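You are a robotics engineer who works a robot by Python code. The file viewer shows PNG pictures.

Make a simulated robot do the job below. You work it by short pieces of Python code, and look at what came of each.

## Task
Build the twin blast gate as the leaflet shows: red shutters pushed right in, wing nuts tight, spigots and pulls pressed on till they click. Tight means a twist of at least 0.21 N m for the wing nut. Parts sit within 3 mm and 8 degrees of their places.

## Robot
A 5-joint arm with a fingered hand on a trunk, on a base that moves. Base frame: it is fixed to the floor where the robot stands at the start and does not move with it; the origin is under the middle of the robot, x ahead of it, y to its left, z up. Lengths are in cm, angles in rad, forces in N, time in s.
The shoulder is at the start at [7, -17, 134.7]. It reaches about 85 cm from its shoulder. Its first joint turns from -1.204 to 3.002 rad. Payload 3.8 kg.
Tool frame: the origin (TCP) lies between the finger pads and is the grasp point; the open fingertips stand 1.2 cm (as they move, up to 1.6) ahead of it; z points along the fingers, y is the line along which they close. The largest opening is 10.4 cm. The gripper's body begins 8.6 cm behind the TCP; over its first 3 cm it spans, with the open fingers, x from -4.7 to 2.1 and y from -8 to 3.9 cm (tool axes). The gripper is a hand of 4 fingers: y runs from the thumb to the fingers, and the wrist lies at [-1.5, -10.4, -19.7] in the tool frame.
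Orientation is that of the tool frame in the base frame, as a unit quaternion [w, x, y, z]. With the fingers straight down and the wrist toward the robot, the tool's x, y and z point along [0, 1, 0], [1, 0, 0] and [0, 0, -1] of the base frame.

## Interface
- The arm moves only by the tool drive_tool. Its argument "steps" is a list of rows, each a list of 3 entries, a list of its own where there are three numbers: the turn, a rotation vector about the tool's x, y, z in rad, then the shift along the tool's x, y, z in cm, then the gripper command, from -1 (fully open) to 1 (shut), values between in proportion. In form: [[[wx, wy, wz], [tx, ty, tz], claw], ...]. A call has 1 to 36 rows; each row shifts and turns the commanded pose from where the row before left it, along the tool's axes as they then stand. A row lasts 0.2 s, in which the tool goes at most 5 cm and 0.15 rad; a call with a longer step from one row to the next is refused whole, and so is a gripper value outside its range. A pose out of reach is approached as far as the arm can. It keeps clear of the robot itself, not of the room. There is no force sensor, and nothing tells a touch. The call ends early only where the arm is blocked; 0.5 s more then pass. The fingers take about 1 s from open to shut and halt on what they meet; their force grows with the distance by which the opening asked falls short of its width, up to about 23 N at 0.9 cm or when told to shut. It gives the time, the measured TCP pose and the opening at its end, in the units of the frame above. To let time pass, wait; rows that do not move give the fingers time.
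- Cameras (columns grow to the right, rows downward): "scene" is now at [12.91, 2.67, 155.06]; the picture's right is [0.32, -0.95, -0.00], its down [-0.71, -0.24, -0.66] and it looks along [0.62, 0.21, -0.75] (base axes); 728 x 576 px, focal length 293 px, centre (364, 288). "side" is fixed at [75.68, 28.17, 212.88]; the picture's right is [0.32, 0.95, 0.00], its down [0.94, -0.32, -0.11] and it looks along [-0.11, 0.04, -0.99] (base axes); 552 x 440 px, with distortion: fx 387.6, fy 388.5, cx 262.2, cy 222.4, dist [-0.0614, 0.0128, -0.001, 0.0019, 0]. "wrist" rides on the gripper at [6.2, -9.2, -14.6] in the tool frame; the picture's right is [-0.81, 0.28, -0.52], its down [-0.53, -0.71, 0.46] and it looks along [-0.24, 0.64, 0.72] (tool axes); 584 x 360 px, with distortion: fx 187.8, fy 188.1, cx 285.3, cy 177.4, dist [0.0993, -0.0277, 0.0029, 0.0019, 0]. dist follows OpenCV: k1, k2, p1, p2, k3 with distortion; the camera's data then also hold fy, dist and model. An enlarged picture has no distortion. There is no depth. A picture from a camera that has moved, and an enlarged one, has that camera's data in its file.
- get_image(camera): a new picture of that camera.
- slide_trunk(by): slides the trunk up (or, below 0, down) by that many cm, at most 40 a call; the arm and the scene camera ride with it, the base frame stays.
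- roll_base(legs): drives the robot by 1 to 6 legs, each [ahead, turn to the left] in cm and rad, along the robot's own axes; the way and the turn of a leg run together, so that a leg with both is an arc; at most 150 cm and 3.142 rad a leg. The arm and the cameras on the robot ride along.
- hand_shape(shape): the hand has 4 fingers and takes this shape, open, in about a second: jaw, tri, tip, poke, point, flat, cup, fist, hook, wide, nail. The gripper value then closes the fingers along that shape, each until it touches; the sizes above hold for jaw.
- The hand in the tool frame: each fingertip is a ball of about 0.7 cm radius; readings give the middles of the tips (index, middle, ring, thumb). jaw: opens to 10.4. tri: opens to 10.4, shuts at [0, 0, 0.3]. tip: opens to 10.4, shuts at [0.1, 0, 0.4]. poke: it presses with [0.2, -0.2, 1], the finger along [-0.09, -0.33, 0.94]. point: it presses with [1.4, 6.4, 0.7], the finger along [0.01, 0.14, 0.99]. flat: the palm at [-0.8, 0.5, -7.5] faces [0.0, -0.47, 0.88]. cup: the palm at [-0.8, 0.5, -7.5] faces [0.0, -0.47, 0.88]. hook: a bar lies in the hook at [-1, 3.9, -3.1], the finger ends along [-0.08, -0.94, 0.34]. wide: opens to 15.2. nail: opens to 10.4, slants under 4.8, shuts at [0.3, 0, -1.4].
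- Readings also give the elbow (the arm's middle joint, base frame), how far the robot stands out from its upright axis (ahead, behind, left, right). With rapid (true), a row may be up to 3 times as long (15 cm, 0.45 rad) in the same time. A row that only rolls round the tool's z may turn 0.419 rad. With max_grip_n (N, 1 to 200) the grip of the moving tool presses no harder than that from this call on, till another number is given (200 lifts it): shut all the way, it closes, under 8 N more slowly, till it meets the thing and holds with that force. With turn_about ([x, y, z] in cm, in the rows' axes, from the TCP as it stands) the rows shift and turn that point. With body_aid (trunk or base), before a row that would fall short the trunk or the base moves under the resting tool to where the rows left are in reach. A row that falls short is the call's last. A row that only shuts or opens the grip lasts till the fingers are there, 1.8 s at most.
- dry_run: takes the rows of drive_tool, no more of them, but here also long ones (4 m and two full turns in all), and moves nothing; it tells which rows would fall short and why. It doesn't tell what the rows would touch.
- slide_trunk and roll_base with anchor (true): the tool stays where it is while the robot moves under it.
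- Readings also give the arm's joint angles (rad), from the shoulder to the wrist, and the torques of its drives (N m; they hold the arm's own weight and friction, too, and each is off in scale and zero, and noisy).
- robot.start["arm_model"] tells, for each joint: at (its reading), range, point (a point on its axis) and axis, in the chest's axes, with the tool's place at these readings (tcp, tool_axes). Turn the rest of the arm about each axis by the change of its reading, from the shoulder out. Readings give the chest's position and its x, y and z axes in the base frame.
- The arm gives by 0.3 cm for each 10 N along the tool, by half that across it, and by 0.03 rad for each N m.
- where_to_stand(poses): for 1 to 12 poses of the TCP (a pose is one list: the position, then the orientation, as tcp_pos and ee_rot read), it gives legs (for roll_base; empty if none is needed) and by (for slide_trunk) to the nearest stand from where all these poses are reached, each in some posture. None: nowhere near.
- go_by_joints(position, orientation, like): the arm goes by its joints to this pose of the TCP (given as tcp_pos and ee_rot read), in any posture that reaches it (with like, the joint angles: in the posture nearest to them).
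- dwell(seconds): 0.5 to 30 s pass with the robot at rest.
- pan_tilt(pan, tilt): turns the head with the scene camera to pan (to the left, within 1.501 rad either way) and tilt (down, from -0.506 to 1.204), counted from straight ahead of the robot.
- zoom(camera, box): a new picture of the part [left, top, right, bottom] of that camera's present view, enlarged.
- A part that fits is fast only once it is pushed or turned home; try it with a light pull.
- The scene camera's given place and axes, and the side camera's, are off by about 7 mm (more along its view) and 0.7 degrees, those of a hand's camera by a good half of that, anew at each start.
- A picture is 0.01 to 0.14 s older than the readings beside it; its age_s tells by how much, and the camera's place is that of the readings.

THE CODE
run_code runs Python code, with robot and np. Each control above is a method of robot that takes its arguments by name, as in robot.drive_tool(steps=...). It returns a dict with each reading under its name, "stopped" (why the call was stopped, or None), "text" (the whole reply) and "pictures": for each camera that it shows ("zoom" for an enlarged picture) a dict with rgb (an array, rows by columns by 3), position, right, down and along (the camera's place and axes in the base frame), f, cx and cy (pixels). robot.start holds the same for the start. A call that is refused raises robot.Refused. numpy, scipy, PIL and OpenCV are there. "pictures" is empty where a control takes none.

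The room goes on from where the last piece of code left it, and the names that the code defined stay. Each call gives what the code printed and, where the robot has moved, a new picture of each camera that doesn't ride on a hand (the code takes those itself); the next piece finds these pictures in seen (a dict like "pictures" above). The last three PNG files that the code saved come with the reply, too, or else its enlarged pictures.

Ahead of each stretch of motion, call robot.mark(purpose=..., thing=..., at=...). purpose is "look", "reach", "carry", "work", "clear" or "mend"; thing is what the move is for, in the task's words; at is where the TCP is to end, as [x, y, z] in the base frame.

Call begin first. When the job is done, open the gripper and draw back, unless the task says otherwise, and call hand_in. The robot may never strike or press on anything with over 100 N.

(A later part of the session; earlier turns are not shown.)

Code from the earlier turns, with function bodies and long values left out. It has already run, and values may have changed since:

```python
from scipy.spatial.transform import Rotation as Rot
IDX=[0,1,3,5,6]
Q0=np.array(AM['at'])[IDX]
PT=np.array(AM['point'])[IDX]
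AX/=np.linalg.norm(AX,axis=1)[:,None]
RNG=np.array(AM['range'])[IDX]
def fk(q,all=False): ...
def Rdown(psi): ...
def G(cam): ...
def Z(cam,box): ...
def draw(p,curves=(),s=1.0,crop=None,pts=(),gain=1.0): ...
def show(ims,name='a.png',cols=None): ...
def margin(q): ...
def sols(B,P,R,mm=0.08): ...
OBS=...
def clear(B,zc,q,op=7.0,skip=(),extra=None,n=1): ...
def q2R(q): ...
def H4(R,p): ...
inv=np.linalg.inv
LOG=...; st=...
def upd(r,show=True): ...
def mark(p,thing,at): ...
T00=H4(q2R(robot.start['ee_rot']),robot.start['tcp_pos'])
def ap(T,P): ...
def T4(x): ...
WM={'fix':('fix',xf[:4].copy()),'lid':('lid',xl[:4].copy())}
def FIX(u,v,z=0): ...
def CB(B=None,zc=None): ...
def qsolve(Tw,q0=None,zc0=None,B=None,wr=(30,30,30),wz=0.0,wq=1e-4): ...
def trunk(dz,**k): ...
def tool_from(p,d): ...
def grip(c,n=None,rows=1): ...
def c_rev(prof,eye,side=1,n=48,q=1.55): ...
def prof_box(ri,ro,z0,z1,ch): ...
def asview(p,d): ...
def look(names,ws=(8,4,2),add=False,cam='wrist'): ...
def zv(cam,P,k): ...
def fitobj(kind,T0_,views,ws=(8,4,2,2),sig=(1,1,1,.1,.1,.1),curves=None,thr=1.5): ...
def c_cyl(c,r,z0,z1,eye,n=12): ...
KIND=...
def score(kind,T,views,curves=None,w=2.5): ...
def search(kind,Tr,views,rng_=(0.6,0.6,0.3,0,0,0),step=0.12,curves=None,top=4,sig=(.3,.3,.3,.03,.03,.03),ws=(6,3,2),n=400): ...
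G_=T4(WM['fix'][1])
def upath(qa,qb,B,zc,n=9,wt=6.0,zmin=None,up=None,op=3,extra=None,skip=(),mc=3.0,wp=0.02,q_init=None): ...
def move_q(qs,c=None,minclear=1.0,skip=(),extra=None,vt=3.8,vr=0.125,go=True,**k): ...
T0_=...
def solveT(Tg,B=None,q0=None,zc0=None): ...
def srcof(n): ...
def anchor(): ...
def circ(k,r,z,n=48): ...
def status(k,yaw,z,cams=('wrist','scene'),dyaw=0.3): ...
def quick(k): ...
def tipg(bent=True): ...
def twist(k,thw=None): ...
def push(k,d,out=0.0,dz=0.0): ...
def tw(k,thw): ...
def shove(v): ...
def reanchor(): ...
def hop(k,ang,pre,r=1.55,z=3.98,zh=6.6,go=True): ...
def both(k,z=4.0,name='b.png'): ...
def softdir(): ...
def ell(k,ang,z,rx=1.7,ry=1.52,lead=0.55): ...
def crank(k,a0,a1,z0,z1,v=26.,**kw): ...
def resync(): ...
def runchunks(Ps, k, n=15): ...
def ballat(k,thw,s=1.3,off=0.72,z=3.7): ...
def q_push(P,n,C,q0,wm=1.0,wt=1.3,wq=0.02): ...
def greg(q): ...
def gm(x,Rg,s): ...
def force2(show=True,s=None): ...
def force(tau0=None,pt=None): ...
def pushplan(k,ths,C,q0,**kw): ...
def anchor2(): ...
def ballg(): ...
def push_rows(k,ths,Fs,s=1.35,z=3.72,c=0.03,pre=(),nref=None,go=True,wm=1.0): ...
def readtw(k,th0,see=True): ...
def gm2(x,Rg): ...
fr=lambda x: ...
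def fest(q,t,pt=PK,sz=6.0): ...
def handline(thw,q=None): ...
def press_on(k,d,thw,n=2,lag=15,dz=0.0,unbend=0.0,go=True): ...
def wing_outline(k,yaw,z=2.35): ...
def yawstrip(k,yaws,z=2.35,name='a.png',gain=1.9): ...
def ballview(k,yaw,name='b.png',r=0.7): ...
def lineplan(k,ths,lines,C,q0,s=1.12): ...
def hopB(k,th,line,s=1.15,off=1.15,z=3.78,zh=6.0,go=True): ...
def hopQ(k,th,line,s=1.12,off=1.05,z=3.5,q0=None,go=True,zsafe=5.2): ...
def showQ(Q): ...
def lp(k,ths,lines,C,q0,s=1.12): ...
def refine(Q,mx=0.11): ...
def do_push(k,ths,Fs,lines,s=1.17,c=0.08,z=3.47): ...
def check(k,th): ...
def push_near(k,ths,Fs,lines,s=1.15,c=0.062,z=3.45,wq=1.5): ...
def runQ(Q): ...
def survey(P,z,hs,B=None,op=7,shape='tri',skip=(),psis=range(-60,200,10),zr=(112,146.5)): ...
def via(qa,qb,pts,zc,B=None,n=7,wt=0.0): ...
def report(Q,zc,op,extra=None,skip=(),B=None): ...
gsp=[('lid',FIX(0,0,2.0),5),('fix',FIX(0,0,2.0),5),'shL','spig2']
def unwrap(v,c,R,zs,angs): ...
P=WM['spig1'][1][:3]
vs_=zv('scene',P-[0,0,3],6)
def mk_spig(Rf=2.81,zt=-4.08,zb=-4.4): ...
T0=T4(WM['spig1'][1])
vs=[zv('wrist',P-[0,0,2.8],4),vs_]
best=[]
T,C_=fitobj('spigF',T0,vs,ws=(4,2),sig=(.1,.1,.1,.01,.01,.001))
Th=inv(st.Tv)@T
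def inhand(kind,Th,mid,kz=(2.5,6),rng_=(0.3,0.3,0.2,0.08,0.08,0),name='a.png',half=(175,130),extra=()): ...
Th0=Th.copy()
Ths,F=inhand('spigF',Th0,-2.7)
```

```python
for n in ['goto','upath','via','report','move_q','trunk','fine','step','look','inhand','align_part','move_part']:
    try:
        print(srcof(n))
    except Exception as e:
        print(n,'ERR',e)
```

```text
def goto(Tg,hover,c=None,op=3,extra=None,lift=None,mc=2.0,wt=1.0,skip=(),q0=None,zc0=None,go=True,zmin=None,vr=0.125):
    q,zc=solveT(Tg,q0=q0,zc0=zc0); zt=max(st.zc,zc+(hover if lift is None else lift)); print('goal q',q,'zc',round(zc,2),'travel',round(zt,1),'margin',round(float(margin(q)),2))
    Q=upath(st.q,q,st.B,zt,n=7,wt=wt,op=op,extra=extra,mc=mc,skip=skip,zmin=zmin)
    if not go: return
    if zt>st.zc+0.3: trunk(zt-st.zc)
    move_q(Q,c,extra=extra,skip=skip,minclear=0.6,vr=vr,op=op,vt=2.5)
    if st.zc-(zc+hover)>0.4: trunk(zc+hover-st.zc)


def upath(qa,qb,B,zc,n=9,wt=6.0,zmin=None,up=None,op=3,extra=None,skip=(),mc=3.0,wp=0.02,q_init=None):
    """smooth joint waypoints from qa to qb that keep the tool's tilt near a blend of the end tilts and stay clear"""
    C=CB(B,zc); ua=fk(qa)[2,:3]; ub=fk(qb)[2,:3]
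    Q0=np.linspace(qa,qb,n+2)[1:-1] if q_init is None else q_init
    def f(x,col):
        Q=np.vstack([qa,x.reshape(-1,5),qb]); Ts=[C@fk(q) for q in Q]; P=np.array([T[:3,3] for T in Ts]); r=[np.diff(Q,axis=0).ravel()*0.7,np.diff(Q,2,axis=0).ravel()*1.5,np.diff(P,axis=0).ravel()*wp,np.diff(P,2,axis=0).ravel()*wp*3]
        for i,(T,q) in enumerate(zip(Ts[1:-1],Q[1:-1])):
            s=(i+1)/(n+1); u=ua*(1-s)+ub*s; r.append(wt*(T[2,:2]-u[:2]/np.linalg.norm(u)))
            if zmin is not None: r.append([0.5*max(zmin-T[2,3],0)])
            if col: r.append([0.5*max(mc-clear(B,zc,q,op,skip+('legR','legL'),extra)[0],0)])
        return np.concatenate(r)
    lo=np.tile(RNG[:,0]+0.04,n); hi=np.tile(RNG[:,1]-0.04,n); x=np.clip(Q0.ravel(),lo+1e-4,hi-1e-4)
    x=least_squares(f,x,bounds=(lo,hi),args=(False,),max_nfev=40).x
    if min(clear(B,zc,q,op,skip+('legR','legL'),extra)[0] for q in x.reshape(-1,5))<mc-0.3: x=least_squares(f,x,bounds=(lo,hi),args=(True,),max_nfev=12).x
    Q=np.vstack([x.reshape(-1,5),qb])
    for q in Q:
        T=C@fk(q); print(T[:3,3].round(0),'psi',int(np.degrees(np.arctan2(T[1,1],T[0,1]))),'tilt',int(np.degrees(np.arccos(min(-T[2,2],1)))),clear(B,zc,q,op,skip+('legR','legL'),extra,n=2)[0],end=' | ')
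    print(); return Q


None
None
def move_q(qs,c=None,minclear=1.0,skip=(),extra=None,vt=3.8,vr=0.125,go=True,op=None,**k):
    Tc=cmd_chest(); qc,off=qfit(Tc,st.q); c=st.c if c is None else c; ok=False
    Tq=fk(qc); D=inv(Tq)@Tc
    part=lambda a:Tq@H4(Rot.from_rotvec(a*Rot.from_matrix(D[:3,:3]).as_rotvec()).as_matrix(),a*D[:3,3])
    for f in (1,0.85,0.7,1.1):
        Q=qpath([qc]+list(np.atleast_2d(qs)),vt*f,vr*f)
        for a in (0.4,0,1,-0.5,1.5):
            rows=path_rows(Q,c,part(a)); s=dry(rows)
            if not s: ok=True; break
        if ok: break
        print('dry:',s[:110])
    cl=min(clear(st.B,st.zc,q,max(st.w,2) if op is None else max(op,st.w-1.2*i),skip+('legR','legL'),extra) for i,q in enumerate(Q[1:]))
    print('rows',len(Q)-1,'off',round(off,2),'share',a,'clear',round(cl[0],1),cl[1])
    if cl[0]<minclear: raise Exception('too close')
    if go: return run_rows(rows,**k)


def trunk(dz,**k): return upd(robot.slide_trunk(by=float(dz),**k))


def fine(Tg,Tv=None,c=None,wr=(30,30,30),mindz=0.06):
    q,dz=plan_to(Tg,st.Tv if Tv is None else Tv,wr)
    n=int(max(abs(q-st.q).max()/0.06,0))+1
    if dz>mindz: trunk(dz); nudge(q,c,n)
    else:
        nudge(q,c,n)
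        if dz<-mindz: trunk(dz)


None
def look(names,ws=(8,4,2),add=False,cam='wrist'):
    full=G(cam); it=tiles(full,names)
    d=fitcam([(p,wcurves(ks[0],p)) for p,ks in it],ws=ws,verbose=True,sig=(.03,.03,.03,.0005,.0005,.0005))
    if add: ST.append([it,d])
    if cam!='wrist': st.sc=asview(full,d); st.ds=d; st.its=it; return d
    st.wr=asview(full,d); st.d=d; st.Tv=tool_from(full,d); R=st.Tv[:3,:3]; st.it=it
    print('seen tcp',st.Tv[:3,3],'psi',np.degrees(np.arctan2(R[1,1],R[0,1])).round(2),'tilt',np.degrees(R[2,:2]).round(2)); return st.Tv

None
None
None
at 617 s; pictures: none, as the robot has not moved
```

```python
import inspect,glob
import re
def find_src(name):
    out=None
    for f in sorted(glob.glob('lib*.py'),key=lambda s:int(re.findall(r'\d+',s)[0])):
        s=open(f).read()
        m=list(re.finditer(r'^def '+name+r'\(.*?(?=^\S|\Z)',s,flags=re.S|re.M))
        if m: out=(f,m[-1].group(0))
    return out
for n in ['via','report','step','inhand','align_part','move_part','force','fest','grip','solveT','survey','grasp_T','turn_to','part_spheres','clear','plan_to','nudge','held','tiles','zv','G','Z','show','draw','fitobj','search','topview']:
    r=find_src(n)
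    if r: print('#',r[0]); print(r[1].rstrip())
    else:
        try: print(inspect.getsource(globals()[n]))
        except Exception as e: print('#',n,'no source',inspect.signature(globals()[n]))
```

```text
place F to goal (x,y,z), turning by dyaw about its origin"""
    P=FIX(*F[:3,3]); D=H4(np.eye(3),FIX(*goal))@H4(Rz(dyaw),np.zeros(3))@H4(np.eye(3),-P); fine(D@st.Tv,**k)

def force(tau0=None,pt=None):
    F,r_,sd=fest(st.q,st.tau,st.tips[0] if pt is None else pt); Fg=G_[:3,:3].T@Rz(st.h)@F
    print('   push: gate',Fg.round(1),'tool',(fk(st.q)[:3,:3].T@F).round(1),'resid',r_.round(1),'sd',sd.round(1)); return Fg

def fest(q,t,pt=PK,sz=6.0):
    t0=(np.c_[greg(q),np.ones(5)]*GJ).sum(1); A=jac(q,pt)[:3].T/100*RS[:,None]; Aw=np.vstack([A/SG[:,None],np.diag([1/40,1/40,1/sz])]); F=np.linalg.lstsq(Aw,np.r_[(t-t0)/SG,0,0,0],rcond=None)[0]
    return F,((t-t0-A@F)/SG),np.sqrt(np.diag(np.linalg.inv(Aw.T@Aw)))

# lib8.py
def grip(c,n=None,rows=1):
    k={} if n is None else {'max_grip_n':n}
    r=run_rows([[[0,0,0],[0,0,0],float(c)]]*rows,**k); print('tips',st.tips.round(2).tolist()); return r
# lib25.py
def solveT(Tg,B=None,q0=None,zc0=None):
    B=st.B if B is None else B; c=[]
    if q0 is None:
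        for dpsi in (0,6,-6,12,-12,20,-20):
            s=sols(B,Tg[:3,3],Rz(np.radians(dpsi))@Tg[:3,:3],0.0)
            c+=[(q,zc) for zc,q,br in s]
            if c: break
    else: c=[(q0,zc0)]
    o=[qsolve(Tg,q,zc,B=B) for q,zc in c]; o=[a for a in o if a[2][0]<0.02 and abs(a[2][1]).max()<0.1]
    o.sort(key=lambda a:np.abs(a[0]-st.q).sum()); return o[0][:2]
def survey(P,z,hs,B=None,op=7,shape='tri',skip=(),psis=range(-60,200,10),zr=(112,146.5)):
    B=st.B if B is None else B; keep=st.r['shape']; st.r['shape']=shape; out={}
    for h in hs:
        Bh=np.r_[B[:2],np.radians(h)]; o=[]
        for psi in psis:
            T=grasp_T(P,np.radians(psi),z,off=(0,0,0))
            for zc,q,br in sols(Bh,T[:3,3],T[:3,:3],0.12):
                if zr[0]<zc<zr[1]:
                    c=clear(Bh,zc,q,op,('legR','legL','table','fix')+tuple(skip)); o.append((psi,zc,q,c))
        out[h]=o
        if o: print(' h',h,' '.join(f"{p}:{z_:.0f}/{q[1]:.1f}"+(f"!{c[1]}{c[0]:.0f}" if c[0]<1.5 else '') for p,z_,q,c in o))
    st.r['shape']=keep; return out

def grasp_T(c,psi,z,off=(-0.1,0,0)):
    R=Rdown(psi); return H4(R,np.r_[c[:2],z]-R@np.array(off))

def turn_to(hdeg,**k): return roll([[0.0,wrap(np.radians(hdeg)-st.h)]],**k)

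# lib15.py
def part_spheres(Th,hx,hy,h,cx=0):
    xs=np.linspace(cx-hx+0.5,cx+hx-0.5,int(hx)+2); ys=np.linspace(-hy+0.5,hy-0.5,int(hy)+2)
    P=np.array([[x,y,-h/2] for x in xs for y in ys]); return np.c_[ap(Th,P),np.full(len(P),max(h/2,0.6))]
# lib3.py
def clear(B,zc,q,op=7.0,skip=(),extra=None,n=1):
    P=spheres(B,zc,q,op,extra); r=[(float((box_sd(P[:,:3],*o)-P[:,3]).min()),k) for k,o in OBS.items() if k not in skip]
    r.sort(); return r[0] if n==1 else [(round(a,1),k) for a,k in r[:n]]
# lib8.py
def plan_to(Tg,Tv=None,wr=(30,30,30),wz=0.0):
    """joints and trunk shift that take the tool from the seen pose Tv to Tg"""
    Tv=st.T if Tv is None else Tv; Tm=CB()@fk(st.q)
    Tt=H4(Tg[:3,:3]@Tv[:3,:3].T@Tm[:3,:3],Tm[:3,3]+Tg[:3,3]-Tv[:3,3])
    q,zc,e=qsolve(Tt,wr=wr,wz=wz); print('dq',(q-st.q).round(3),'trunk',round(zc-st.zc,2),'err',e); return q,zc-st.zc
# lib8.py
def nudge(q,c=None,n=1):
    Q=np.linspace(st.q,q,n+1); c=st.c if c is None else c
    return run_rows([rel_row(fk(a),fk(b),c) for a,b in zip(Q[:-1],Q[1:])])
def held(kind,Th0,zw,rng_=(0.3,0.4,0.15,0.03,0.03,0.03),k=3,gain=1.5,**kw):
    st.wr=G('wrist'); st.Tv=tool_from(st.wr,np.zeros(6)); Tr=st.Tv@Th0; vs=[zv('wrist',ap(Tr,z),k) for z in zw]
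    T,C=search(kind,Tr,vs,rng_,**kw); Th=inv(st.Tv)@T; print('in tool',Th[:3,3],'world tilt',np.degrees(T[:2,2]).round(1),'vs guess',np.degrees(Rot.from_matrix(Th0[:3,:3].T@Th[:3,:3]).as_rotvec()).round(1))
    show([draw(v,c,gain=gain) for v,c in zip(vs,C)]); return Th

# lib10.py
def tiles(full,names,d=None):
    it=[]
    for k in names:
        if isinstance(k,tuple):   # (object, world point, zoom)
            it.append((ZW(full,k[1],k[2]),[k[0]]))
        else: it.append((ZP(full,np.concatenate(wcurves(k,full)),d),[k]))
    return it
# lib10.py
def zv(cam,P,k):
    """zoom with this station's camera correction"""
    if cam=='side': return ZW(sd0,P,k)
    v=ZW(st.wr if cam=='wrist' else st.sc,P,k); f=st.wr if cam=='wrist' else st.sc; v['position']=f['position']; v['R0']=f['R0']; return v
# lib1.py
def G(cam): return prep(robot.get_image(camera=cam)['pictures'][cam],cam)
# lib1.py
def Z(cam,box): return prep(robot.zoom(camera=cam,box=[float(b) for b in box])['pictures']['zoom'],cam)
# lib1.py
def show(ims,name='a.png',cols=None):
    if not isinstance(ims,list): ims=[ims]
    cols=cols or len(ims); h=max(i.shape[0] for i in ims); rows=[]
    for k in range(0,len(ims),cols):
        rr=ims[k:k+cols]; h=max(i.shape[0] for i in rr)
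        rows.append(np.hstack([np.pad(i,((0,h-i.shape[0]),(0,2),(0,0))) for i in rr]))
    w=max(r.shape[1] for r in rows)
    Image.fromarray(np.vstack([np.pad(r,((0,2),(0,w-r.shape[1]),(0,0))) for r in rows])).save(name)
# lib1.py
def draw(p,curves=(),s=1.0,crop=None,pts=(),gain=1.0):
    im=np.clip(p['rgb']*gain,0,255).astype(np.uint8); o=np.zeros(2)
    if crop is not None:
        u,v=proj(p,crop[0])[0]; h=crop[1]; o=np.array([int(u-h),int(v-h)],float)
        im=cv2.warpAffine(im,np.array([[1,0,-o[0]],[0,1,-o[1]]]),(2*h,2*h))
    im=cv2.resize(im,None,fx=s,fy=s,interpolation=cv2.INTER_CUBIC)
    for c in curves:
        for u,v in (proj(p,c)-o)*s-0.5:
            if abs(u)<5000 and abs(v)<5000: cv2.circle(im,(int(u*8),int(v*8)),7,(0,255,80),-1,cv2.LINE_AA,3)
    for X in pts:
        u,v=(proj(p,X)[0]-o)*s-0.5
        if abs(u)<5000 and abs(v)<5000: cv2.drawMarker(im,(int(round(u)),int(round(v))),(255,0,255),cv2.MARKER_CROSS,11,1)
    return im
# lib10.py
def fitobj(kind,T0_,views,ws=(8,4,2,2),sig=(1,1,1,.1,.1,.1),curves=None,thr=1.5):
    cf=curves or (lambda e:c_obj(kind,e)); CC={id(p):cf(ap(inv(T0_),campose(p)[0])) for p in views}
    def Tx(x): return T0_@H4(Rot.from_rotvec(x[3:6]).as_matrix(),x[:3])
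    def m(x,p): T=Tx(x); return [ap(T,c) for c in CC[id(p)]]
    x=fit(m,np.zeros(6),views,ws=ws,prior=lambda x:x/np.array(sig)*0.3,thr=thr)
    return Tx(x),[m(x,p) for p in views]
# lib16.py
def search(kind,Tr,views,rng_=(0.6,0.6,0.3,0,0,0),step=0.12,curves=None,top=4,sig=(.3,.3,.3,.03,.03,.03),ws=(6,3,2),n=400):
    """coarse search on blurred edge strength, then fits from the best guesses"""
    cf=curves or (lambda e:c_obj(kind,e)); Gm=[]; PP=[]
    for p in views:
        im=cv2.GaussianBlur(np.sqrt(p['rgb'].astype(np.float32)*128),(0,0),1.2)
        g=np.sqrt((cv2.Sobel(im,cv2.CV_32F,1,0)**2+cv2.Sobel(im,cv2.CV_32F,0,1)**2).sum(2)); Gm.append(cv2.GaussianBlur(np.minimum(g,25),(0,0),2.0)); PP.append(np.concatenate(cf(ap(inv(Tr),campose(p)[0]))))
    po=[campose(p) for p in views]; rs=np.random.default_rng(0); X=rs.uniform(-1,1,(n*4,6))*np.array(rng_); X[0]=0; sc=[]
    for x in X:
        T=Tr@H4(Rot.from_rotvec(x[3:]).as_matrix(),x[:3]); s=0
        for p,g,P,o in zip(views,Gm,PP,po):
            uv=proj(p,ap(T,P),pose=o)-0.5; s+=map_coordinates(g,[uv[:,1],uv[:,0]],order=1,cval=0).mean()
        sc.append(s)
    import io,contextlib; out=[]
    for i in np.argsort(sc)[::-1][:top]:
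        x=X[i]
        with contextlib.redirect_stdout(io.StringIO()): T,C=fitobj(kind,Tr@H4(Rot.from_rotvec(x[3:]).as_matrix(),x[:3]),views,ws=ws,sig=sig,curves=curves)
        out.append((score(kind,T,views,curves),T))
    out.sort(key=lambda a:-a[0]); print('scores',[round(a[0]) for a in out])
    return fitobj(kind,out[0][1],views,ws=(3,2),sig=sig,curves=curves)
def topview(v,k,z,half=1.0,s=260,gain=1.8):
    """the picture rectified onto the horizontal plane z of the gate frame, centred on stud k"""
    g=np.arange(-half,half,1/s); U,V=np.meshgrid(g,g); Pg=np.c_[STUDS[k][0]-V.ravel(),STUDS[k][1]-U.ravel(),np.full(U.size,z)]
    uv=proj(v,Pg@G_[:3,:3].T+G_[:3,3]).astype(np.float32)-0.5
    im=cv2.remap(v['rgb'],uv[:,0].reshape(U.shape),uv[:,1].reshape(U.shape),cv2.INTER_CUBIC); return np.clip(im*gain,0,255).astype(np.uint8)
at 617 s; pictures: none, as the robot has not moved
```

```python
from PIL import Image
for cam in ['scene','side','wrist']:
    p=robot.get_image(camera=cam)['pictures'][cam]
    Image.fromarray(p['rgb']).resize((p['rgb'].shape[1]*2,p['rgb'].shape[0]*2),Image.LANCZOS).save(cam+'_now.png')
print(st.T.round(3), st.q, st.zc, st.w)
print(Ths.round(3))
print({k:v for k,v in WM.items()})
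```

```text
[[-0.971  0.24   0.004 77.09 ]
 [ 0.24   0.971  0.002 10.8  ]
 [-0.004  0.002 -1.    96.16 ]
 [ 0.     0.     0.     1.   ]] [-0.99   1.269  1.253  0.482  1.051] 147.54 3.9
[[-0.97   0.243 -0.013  0.088]
 [ 0.242  0.97   0.007 -0.268]
 [ 0.015  0.003 -1.    -0.857]
 [ 0.     0.     0.     1.   ]]
{'fix': ('fix', array([59.999, 40.735, 90.903,  0.065])), 'lid': ('lid', array([60.053, 40.758, 92.993,  0.066])), 'ring1': ('ring', array([71.936, 81.235, 86.664, -0.005])), 'ring2': ('ring', array([74.376, 72.83 , 86.664,  0.002])), 'w1': ('wash', array([53.816, 19.042, 87.   ,  0.   ])), 'w2': ('wash', array([59.291, 20.668, 87.   ,  0.   ])), 'w3': ('wash', array([64.686, 20.557, 87.005,  0.   ])), 'w4': ('wash', array([68.619, 20.214, 87.824,  0.   ])), 'spig1': ('spig', array([77.   , 10.778, 91.342, -0.001])), 'spig2': ('spig', array([85.43 , 17.129, 91.342,  0.004])), 'ring2b': ('ring', array([73.677, 72.412, 86.684,  0.   ])), 'spM': ('sp', array([59.94 , 40.785, 91.83 ,  0.065])), 'spL': ('sp', array([59.504, 49.433, 91.786,  0.047])), 'spR': ('sp', array([60.631, 32.081, 91.798,  0.071])), 'shL': ('shf', array([59.638, 45.17 , 91.739,  0.056])), 'shR': ('shf', array([60.219, 36.412, 91.727,  0.05 ])), 'rack': ('rack', array([59.438, 20.64 , 86.752,  0.049])), 'nutL': ('nut', array([66.069, 67.054, 85.914, -0.954])), 'nut1': ('nut', array([50.322, 14.086, 85.93 ,  0.009])), 'nut2': ('nut', array([66.57 , 14.065, 85.93 , -0.381])), 'nut3': ('nut', array([75.323, 17.341, 85.93 ,  0.157]))}
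at 617 s; pictures: scene_now.png, side_now.png, wrist_now.png
```

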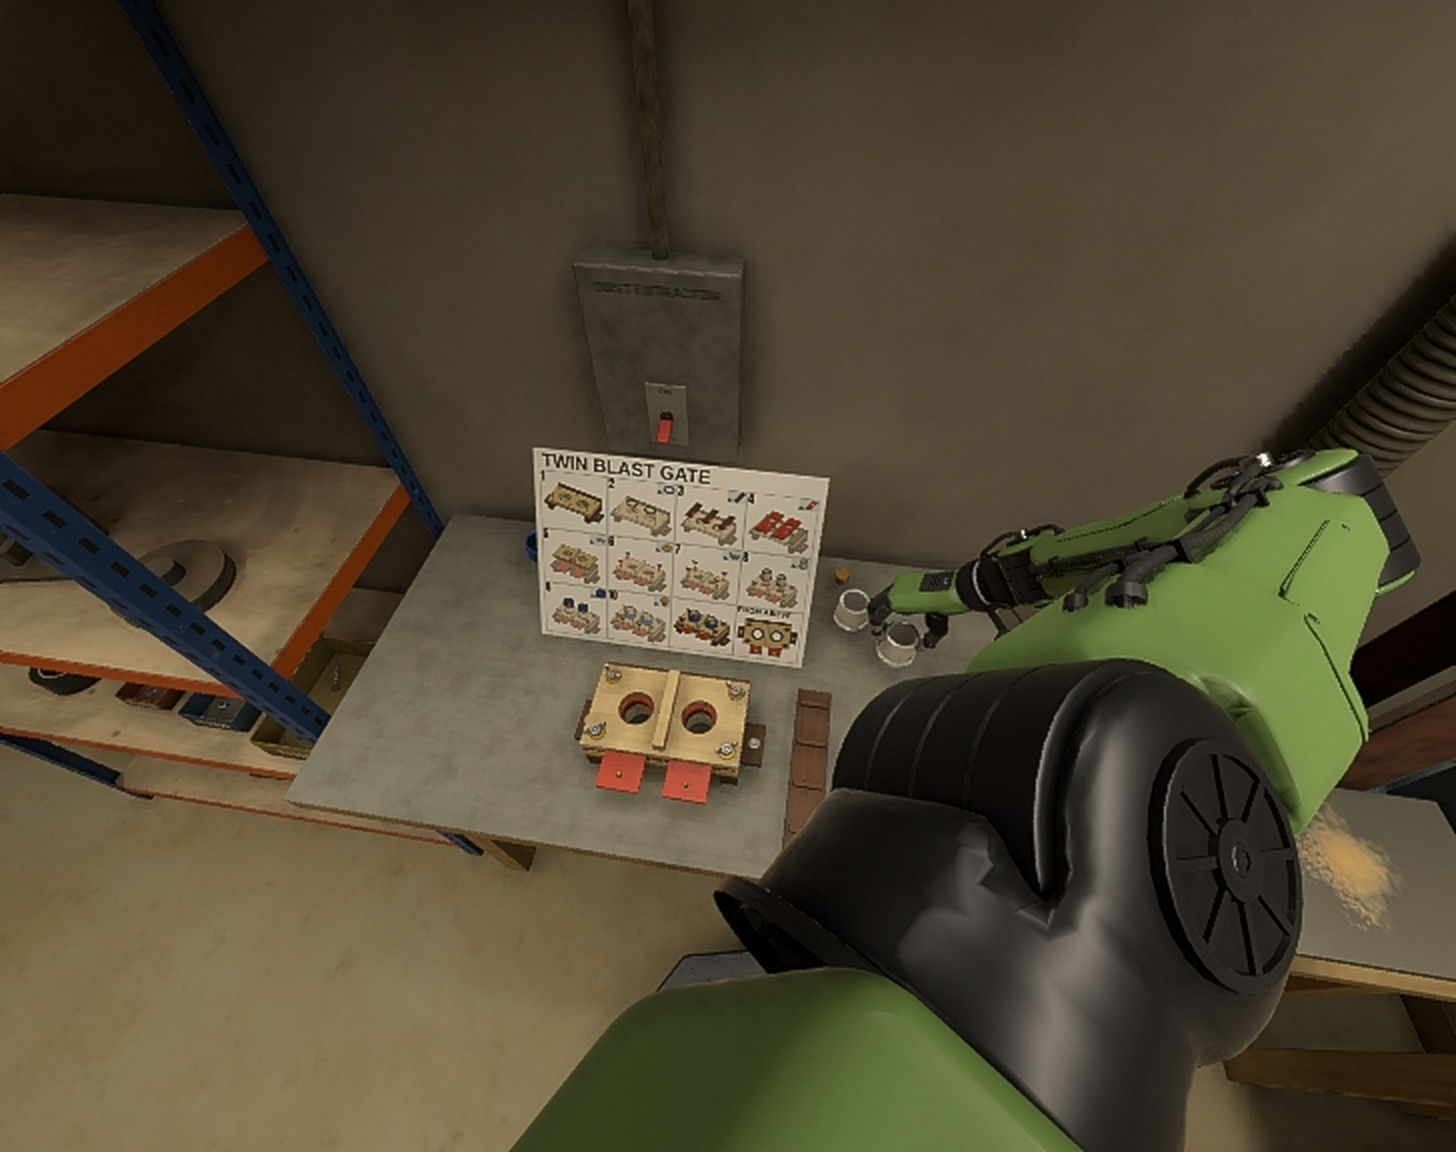

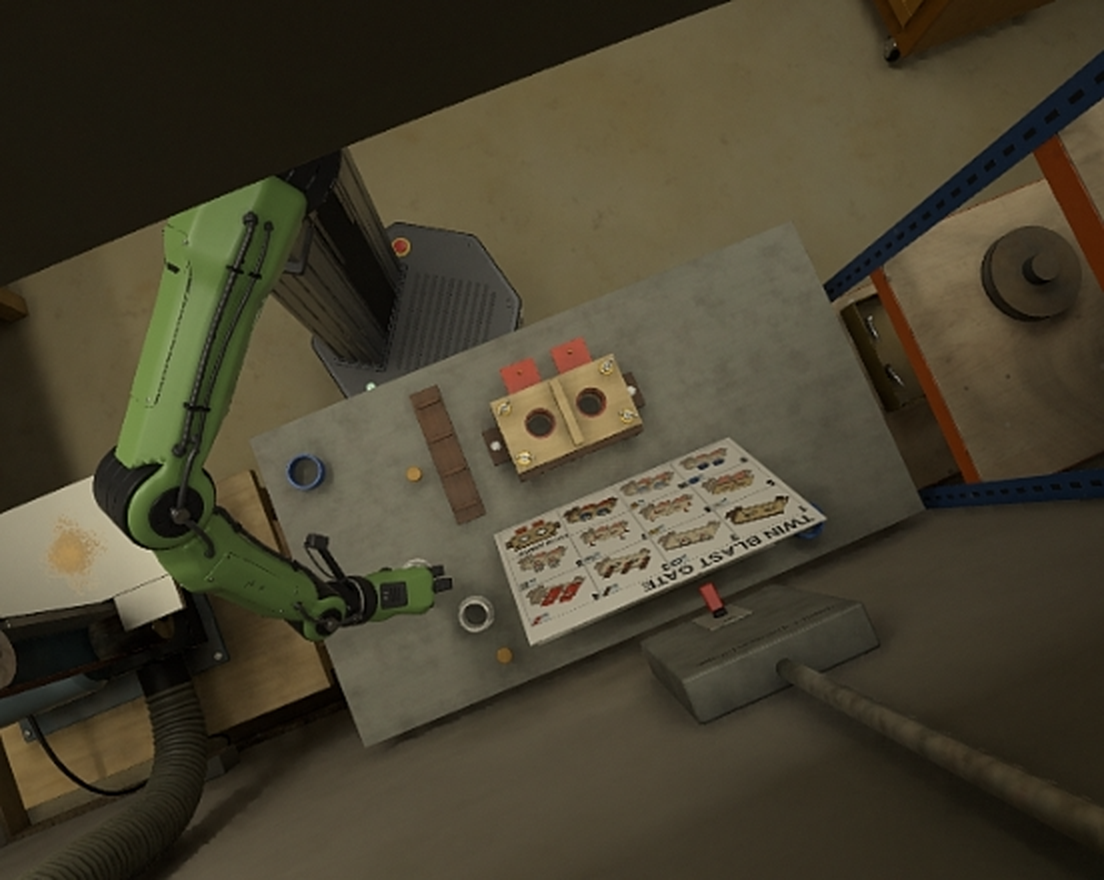

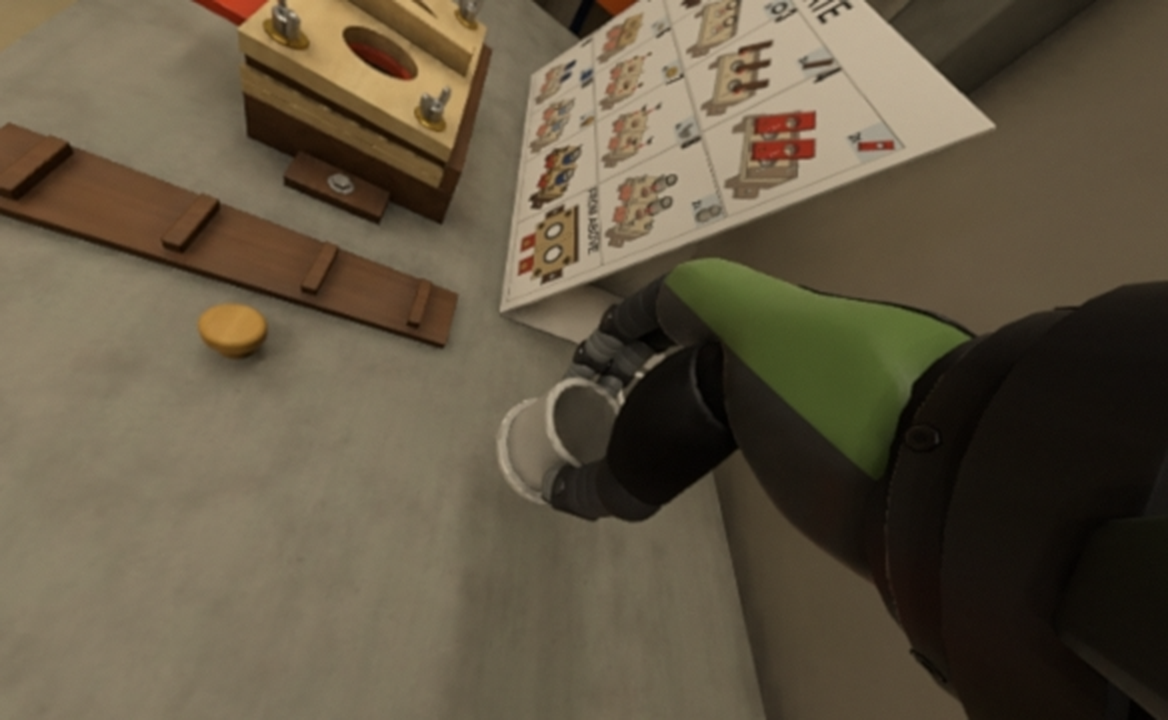

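```python
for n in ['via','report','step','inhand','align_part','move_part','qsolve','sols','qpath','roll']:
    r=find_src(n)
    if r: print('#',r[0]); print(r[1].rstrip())
a=Z('scene',[362,272,410,312]); b=Z('scene',[266,286,338,326]); c=Z('scene',[332,294,404,336])
show([draw(a,gain=1.2),draw(b,gain=1.2),draw(c,gain=1.2)],cols=2)
```

```text
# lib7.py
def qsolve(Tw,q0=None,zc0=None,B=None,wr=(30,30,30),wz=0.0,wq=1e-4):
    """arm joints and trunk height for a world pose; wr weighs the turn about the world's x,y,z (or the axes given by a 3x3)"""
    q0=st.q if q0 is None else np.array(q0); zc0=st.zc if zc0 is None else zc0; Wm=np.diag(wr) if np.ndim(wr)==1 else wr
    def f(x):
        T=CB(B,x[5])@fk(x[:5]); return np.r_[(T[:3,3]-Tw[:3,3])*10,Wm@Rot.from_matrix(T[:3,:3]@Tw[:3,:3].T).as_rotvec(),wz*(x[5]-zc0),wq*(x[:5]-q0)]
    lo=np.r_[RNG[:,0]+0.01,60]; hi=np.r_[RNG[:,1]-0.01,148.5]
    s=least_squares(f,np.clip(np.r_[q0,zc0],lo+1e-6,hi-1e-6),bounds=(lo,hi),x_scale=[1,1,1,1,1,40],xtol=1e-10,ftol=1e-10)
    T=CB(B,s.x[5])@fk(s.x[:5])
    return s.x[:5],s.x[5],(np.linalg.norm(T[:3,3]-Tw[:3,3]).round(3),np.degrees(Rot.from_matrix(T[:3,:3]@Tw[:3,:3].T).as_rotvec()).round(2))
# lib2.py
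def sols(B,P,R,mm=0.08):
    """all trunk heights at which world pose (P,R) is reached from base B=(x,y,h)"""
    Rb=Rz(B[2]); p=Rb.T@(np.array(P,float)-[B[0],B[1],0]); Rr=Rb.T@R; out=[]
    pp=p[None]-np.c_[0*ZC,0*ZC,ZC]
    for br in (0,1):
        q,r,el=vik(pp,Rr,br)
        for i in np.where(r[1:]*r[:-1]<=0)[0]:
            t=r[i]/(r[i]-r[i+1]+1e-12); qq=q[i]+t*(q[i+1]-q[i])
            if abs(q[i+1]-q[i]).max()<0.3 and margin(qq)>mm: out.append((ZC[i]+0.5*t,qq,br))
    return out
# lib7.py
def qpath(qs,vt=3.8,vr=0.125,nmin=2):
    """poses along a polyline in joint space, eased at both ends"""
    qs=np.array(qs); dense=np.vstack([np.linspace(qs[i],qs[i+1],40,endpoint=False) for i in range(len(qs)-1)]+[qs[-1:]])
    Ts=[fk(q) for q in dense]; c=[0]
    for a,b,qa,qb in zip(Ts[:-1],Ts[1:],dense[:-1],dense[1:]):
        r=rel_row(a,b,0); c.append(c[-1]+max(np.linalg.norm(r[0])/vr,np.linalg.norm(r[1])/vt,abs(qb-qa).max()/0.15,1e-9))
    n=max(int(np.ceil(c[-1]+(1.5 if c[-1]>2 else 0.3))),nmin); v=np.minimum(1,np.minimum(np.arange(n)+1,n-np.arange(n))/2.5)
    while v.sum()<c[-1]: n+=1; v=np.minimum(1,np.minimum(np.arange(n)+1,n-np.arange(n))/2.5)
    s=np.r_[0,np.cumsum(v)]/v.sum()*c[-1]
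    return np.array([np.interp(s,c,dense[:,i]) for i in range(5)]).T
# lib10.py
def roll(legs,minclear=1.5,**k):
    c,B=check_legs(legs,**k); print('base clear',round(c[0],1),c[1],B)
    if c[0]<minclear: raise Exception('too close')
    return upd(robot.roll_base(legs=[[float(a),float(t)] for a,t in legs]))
at 617 s; pictures: a.png
```

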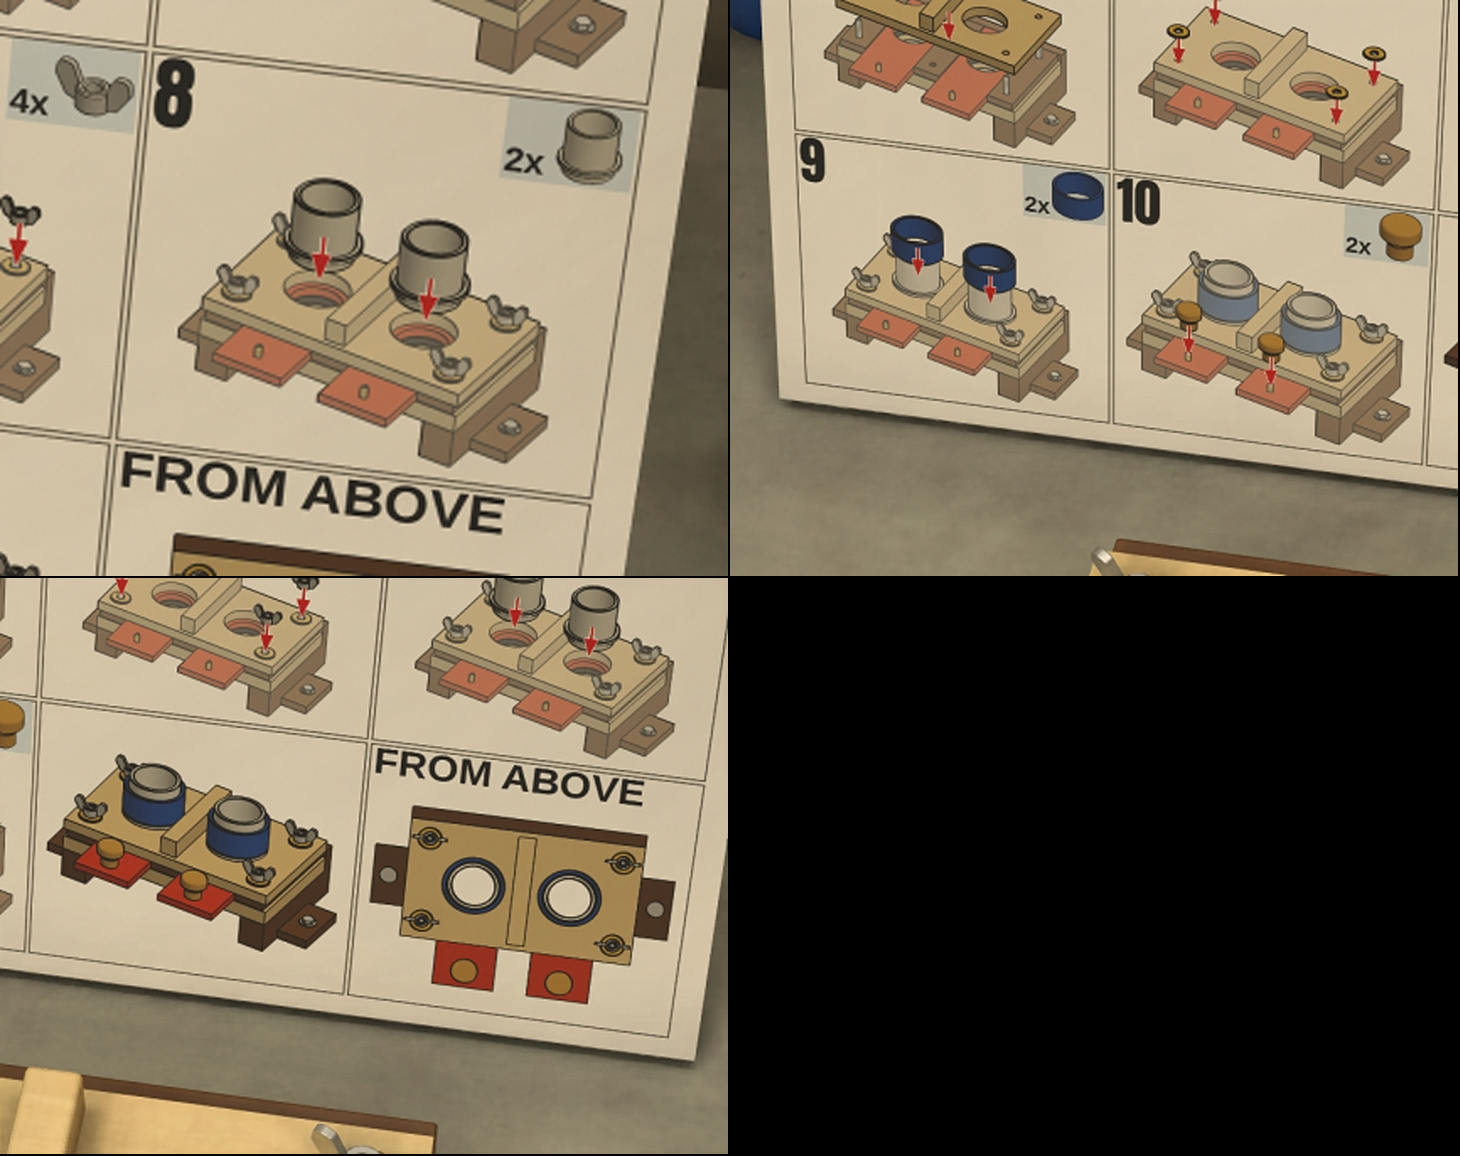

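```python
OBS.pop('spig1',None)
HL=np.array([0.055,4.37]); HR=np.array([0.055,-4.33])
def spig_spheres(Th):
    P=[[2.0*np.cos(a),2.0*np.sin(a),z] for a in np.arange(8)*np.pi/4 for z in (-0.8,-2.6,-4.6)]
    return np.c_[ap(Th,np.array(P)),np.full(len(P),0.85)]
def toolfor(Th,Pw,psi):
    R=Rdown(np.radians(psi)); return H4(R,np.array(Pw)-R@Th[:3,3])
exs=spig_spheres(Ths)
o=survey(FIX(*HL,0)[:2],FIX(0,0,5.65)[2],[st.h*180/np.pi],op=4.5,psis=range(40,160,10))
for psi in (80,90,100):
    Tg=toolfor(Ths,FIX(*HL,6.49),psi)
    try:
        q,zc=solveT(Tg); print(psi,q,zc,margin(q),clear(st.B,zc,q,4.5,('legR','legL','fix'),None,n=3))
    except Exception as e: print(psi,e)
```

```text
h 60.923136469442476 40:137/0.3!shelf1 70:127/2.4!shelf-1 80:126/2.3 90:126/2.3 100:125/2.2 110:124/2.2 120:123/2.3 130:121/2.3 140:118/2.4
80 list index out of range
90 list index out of range
100 list index out of range
at 617 s; pictures: none, as the robot has not moved
```

```python
Tg=toolfor(Ths,FIX(*HL,6.49),90); print(Tg.round(3))
s=sols(st.B,Tg[:3,3],Tg[:3,:3],0.0); print(s)
for zc,q,br in s: print(qsolve(Tg,q,zc,B=st.B))
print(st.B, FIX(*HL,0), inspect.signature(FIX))
```

```text
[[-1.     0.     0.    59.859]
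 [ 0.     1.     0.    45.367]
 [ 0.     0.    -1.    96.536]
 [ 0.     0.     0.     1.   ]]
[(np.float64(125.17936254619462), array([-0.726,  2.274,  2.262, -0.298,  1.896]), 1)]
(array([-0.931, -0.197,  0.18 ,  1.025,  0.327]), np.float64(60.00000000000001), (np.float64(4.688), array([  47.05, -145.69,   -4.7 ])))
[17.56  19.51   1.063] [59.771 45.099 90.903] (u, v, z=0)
at 617 s; pictures: none, as the robot has not moved
```

```python
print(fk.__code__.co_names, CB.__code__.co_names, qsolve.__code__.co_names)
print((CB()@fk(st.q)).round(3))
print((CB(st.B,125.18)@fk(np.array([-0.726,  2.274,  2.262, -0.298,  1.896]))).round(3))
print(RNG)
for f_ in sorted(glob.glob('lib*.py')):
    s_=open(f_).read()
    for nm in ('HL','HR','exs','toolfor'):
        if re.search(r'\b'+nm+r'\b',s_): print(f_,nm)
```

```text
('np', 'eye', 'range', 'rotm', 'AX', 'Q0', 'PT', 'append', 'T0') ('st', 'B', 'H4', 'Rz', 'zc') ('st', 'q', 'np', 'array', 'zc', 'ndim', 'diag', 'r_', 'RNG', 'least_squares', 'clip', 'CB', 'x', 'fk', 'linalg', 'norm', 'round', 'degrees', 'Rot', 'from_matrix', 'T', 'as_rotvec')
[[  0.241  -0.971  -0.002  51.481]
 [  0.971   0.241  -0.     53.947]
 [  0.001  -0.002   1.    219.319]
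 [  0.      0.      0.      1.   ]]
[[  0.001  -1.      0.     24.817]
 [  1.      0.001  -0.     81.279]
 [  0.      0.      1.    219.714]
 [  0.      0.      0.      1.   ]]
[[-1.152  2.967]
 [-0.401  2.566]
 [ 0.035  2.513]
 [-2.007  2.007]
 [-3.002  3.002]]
at 617 s; pictures: none, as the robot has not moved
```

```python
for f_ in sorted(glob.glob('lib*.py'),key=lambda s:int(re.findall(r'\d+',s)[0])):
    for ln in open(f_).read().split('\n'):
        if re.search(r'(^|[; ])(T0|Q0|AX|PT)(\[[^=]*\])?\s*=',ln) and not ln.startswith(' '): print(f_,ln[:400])
print(T0.round(3)); print(Q0); print(AX); print(PT)
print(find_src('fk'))
```

```text
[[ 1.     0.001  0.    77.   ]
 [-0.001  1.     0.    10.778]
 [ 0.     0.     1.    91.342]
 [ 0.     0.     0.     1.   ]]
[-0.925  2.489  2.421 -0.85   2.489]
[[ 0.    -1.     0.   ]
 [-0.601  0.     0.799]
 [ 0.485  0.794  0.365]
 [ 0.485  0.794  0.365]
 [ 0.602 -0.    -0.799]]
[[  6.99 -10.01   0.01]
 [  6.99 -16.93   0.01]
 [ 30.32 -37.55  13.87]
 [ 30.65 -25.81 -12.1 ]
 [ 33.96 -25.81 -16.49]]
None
at 617 s; pictures: none, as the robot has not moved
```

```python
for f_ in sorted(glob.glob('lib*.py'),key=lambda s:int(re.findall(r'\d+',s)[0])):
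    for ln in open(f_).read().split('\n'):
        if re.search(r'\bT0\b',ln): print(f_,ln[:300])
print(robot.start['arm_model'])
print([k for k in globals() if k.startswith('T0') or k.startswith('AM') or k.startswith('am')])
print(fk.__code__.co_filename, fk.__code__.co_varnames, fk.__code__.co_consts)
import dis; dis.dis(fk)
```

```text
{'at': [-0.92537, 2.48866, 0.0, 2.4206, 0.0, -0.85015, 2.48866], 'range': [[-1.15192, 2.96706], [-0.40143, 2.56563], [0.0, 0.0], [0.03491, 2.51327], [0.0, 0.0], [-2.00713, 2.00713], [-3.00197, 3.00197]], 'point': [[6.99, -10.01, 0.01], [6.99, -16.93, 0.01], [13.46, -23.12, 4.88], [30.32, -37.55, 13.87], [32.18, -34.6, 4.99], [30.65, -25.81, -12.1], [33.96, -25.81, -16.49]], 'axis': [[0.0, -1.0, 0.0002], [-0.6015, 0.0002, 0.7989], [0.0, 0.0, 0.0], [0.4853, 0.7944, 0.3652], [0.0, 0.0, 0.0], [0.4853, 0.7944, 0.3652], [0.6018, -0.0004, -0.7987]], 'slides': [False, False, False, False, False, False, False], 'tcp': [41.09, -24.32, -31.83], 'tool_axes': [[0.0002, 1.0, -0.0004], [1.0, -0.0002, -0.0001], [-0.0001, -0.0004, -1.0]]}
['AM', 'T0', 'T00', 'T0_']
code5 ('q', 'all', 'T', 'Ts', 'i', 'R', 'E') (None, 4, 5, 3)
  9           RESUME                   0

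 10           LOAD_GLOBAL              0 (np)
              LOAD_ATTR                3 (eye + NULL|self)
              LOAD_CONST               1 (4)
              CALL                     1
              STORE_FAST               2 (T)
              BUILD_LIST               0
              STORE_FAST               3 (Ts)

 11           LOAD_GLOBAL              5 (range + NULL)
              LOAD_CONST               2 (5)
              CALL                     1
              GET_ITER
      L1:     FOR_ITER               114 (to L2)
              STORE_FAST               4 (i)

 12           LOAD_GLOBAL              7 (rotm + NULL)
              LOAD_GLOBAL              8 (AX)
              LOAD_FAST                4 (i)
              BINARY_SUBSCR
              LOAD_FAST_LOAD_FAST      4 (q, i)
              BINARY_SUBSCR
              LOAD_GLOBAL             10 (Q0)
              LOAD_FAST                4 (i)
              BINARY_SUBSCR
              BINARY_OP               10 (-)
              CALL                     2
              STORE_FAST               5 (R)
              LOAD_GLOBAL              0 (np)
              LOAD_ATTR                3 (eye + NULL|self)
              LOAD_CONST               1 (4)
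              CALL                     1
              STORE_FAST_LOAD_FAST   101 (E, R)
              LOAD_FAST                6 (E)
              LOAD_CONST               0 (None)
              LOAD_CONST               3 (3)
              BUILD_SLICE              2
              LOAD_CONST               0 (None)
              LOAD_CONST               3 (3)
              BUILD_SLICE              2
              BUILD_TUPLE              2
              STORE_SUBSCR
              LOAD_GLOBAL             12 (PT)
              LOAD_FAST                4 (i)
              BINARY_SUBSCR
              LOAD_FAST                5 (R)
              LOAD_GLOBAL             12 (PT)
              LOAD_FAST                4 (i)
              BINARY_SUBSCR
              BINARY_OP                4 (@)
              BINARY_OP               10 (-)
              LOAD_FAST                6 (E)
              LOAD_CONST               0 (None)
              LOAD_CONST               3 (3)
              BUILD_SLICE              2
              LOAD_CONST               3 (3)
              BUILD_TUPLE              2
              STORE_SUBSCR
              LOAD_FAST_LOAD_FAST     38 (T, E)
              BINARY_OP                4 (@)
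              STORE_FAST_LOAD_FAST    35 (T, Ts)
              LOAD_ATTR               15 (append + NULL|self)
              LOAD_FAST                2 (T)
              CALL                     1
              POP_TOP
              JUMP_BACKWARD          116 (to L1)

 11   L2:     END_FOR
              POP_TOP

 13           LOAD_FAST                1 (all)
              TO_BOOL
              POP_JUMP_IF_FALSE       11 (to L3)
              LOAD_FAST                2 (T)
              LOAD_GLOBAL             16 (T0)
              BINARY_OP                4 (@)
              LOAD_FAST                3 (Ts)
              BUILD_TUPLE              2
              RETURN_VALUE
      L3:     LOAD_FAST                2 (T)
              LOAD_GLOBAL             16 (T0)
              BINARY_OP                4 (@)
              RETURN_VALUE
at 617 s; pictures: none, as the robot has not moved
```

```python
print(T00); print(T0_)
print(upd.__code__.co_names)
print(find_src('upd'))
am=robot.start['arm_model']
Tn=H4(np.array(am['tool_axes']).T,np.array(am['tcp']))
print(Tn)
print({k:v for k,v in st.r.items() if k not in ('text','pictures')})
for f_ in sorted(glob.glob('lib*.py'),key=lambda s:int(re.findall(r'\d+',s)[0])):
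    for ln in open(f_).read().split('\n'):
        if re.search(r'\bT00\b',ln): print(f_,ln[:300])
```

```text
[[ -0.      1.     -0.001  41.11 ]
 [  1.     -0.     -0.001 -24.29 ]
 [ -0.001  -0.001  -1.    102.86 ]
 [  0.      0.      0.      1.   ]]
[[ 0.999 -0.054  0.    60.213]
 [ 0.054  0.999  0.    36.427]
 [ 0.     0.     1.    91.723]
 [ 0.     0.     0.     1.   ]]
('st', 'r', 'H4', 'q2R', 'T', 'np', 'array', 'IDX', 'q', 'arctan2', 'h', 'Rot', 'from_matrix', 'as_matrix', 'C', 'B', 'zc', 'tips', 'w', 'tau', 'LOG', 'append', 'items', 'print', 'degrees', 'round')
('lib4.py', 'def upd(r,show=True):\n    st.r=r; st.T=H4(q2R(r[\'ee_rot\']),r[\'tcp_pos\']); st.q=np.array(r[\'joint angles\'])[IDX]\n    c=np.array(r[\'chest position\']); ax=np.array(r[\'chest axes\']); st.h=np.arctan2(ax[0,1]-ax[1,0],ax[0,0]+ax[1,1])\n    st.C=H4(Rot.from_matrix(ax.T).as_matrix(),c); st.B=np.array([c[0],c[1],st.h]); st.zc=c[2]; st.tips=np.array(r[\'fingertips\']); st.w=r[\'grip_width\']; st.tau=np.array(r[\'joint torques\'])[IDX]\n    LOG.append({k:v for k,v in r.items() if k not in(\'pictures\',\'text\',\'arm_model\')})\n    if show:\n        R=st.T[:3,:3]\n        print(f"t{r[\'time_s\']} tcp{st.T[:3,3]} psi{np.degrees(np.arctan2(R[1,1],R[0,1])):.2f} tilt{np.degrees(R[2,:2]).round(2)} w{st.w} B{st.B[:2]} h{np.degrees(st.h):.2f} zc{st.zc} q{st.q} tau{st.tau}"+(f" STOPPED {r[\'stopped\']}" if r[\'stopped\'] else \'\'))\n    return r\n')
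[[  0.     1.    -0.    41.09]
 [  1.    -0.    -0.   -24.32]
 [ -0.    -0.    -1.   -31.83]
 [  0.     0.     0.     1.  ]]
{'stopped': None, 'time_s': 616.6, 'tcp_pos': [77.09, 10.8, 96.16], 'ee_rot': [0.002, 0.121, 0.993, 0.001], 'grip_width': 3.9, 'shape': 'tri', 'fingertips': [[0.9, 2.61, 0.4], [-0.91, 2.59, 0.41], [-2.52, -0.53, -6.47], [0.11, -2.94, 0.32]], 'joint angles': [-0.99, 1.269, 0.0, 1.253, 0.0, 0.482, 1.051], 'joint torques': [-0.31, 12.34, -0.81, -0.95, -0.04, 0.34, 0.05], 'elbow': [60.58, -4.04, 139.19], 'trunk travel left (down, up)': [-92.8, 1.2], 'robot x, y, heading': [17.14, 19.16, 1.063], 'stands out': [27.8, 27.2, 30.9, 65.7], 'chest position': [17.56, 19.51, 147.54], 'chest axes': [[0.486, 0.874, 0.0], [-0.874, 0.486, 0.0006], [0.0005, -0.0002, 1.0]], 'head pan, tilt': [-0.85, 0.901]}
at 617 s; pictures: none, as the robot has not moved
```

```python
T0=H4(Rot.from_matrix(np.array(am['tool_axes']).T).as_matrix(),np.array(am['tcp'],float))
E_=[]
for r_ in LOG[::3]:
    try:
        Tr_=H4(q2R(r_['ee_rot']),r_['tcp_pos']); q_=np.array(r_['joint angles'])[IDX]
        C_=H4(Rot.from_matrix(np.array(r_['chest axes']).T).as_matrix(),np.array(r_['chest position']))
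        D_=inv(C_@fk(q_))@Tr_; E_.append(np.r_[D_[:3,3],np.degrees(Rot.from_matrix(D_[:3,:3]).as_rotvec())])
    except Exception as e: pass
E_=np.array(E_); print(len(E_),np.median(E_,0).round(3),E_.std(0).round(3))
print((CB()@fk(st.q)).round(3))
T0_SAVE=T0.copy()
for psi in (80,90,100):
    Tg=toolfor(Ths,FIX(*HL,6.49),psi)
    q,zc=solveT(Tg); print(psi,q,zc,margin(q),clear(st.B,zc,q,4.5,('legR','legL','fix'),None,n=3))
```

```text
126 [-0.002  0.003  0.012 -0.004  0.004 -0.   ] [0.088 0.085 0.091 0.082 0.081 0.074]
[[-0.971  0.241  0.002 77.16 ]
 [ 0.241  0.971  0.    10.694]
 [-0.002  0.001 -1.    96.183]
 [ 0.     0.     0.     1.   ]]
80 [-0.761  2.328  2.312 -0.467  2.078] 125.63586734163358 0.2009312027078276 [(0.5, 'nutBL'), (0.8, 'handle'), (2.1, 'nutFL')]
90 [-0.726  2.274  2.262 -0.297  1.896] 125.18192590870869 0.2511305414947369 [(0.8, 'handle'), (0.9, 'nutBL'), (1.5, 'nutFL')]
100 [-0.702  2.252  2.205 -0.124  1.745] 124.64099503178443 0.30784262372816995 [(0.8, 'handle'), (1.1, 'nutFL'), (1.4, 'nutBL')]
at 617 s; pictures: none, as the robot has not moved
```

```python
TgL=toolfor(Ths,FIX(*HL,6.49),92); qL,zcL=solveT(TgL); print(qL,zcL)
Q=upath(st.q,qL,st.B,st.zc,n=8,wt=2.0,op=4.5,extra=exs,mc=3.5)
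move_q(Q,1,extra=exs,op=4.5,vt=2.4,go=False)
```

```text
[-0.721  2.267  2.251 -0.263  1.863] 125.09159795744523
[75. 16. 98.] psi 81 tilt 0 (4.9, 'leaf') | [74. 21. 99.] psi 86 tilt 0 (3.5, 'leaf') | [ 72.  26. 101.] psi 90 tilt 0 (4.7, 'leaf') | [ 70.  31. 104.] psi 92 tilt 0 (4.6, 'nutBR') | [ 69.  35. 107.] psi 93 tilt 0 (7.0, 'nutBR') | [ 67.  38. 110.] psi 94 tilt 0 (10.0, 'handle') | [ 65.  41. 113.] psi 94 tilt 0 (13.0, 'handle') | [ 62.  44. 116.] psi 93 tilt 0 (13.3, 'sander') | [ 60.  45. 119.] psi 91 tilt 0 (13.3, 'sander') | 
rows 21 off 0.03 share 0.4 clear 3.3 leaf
at 617 s; pictures: scene, side
```

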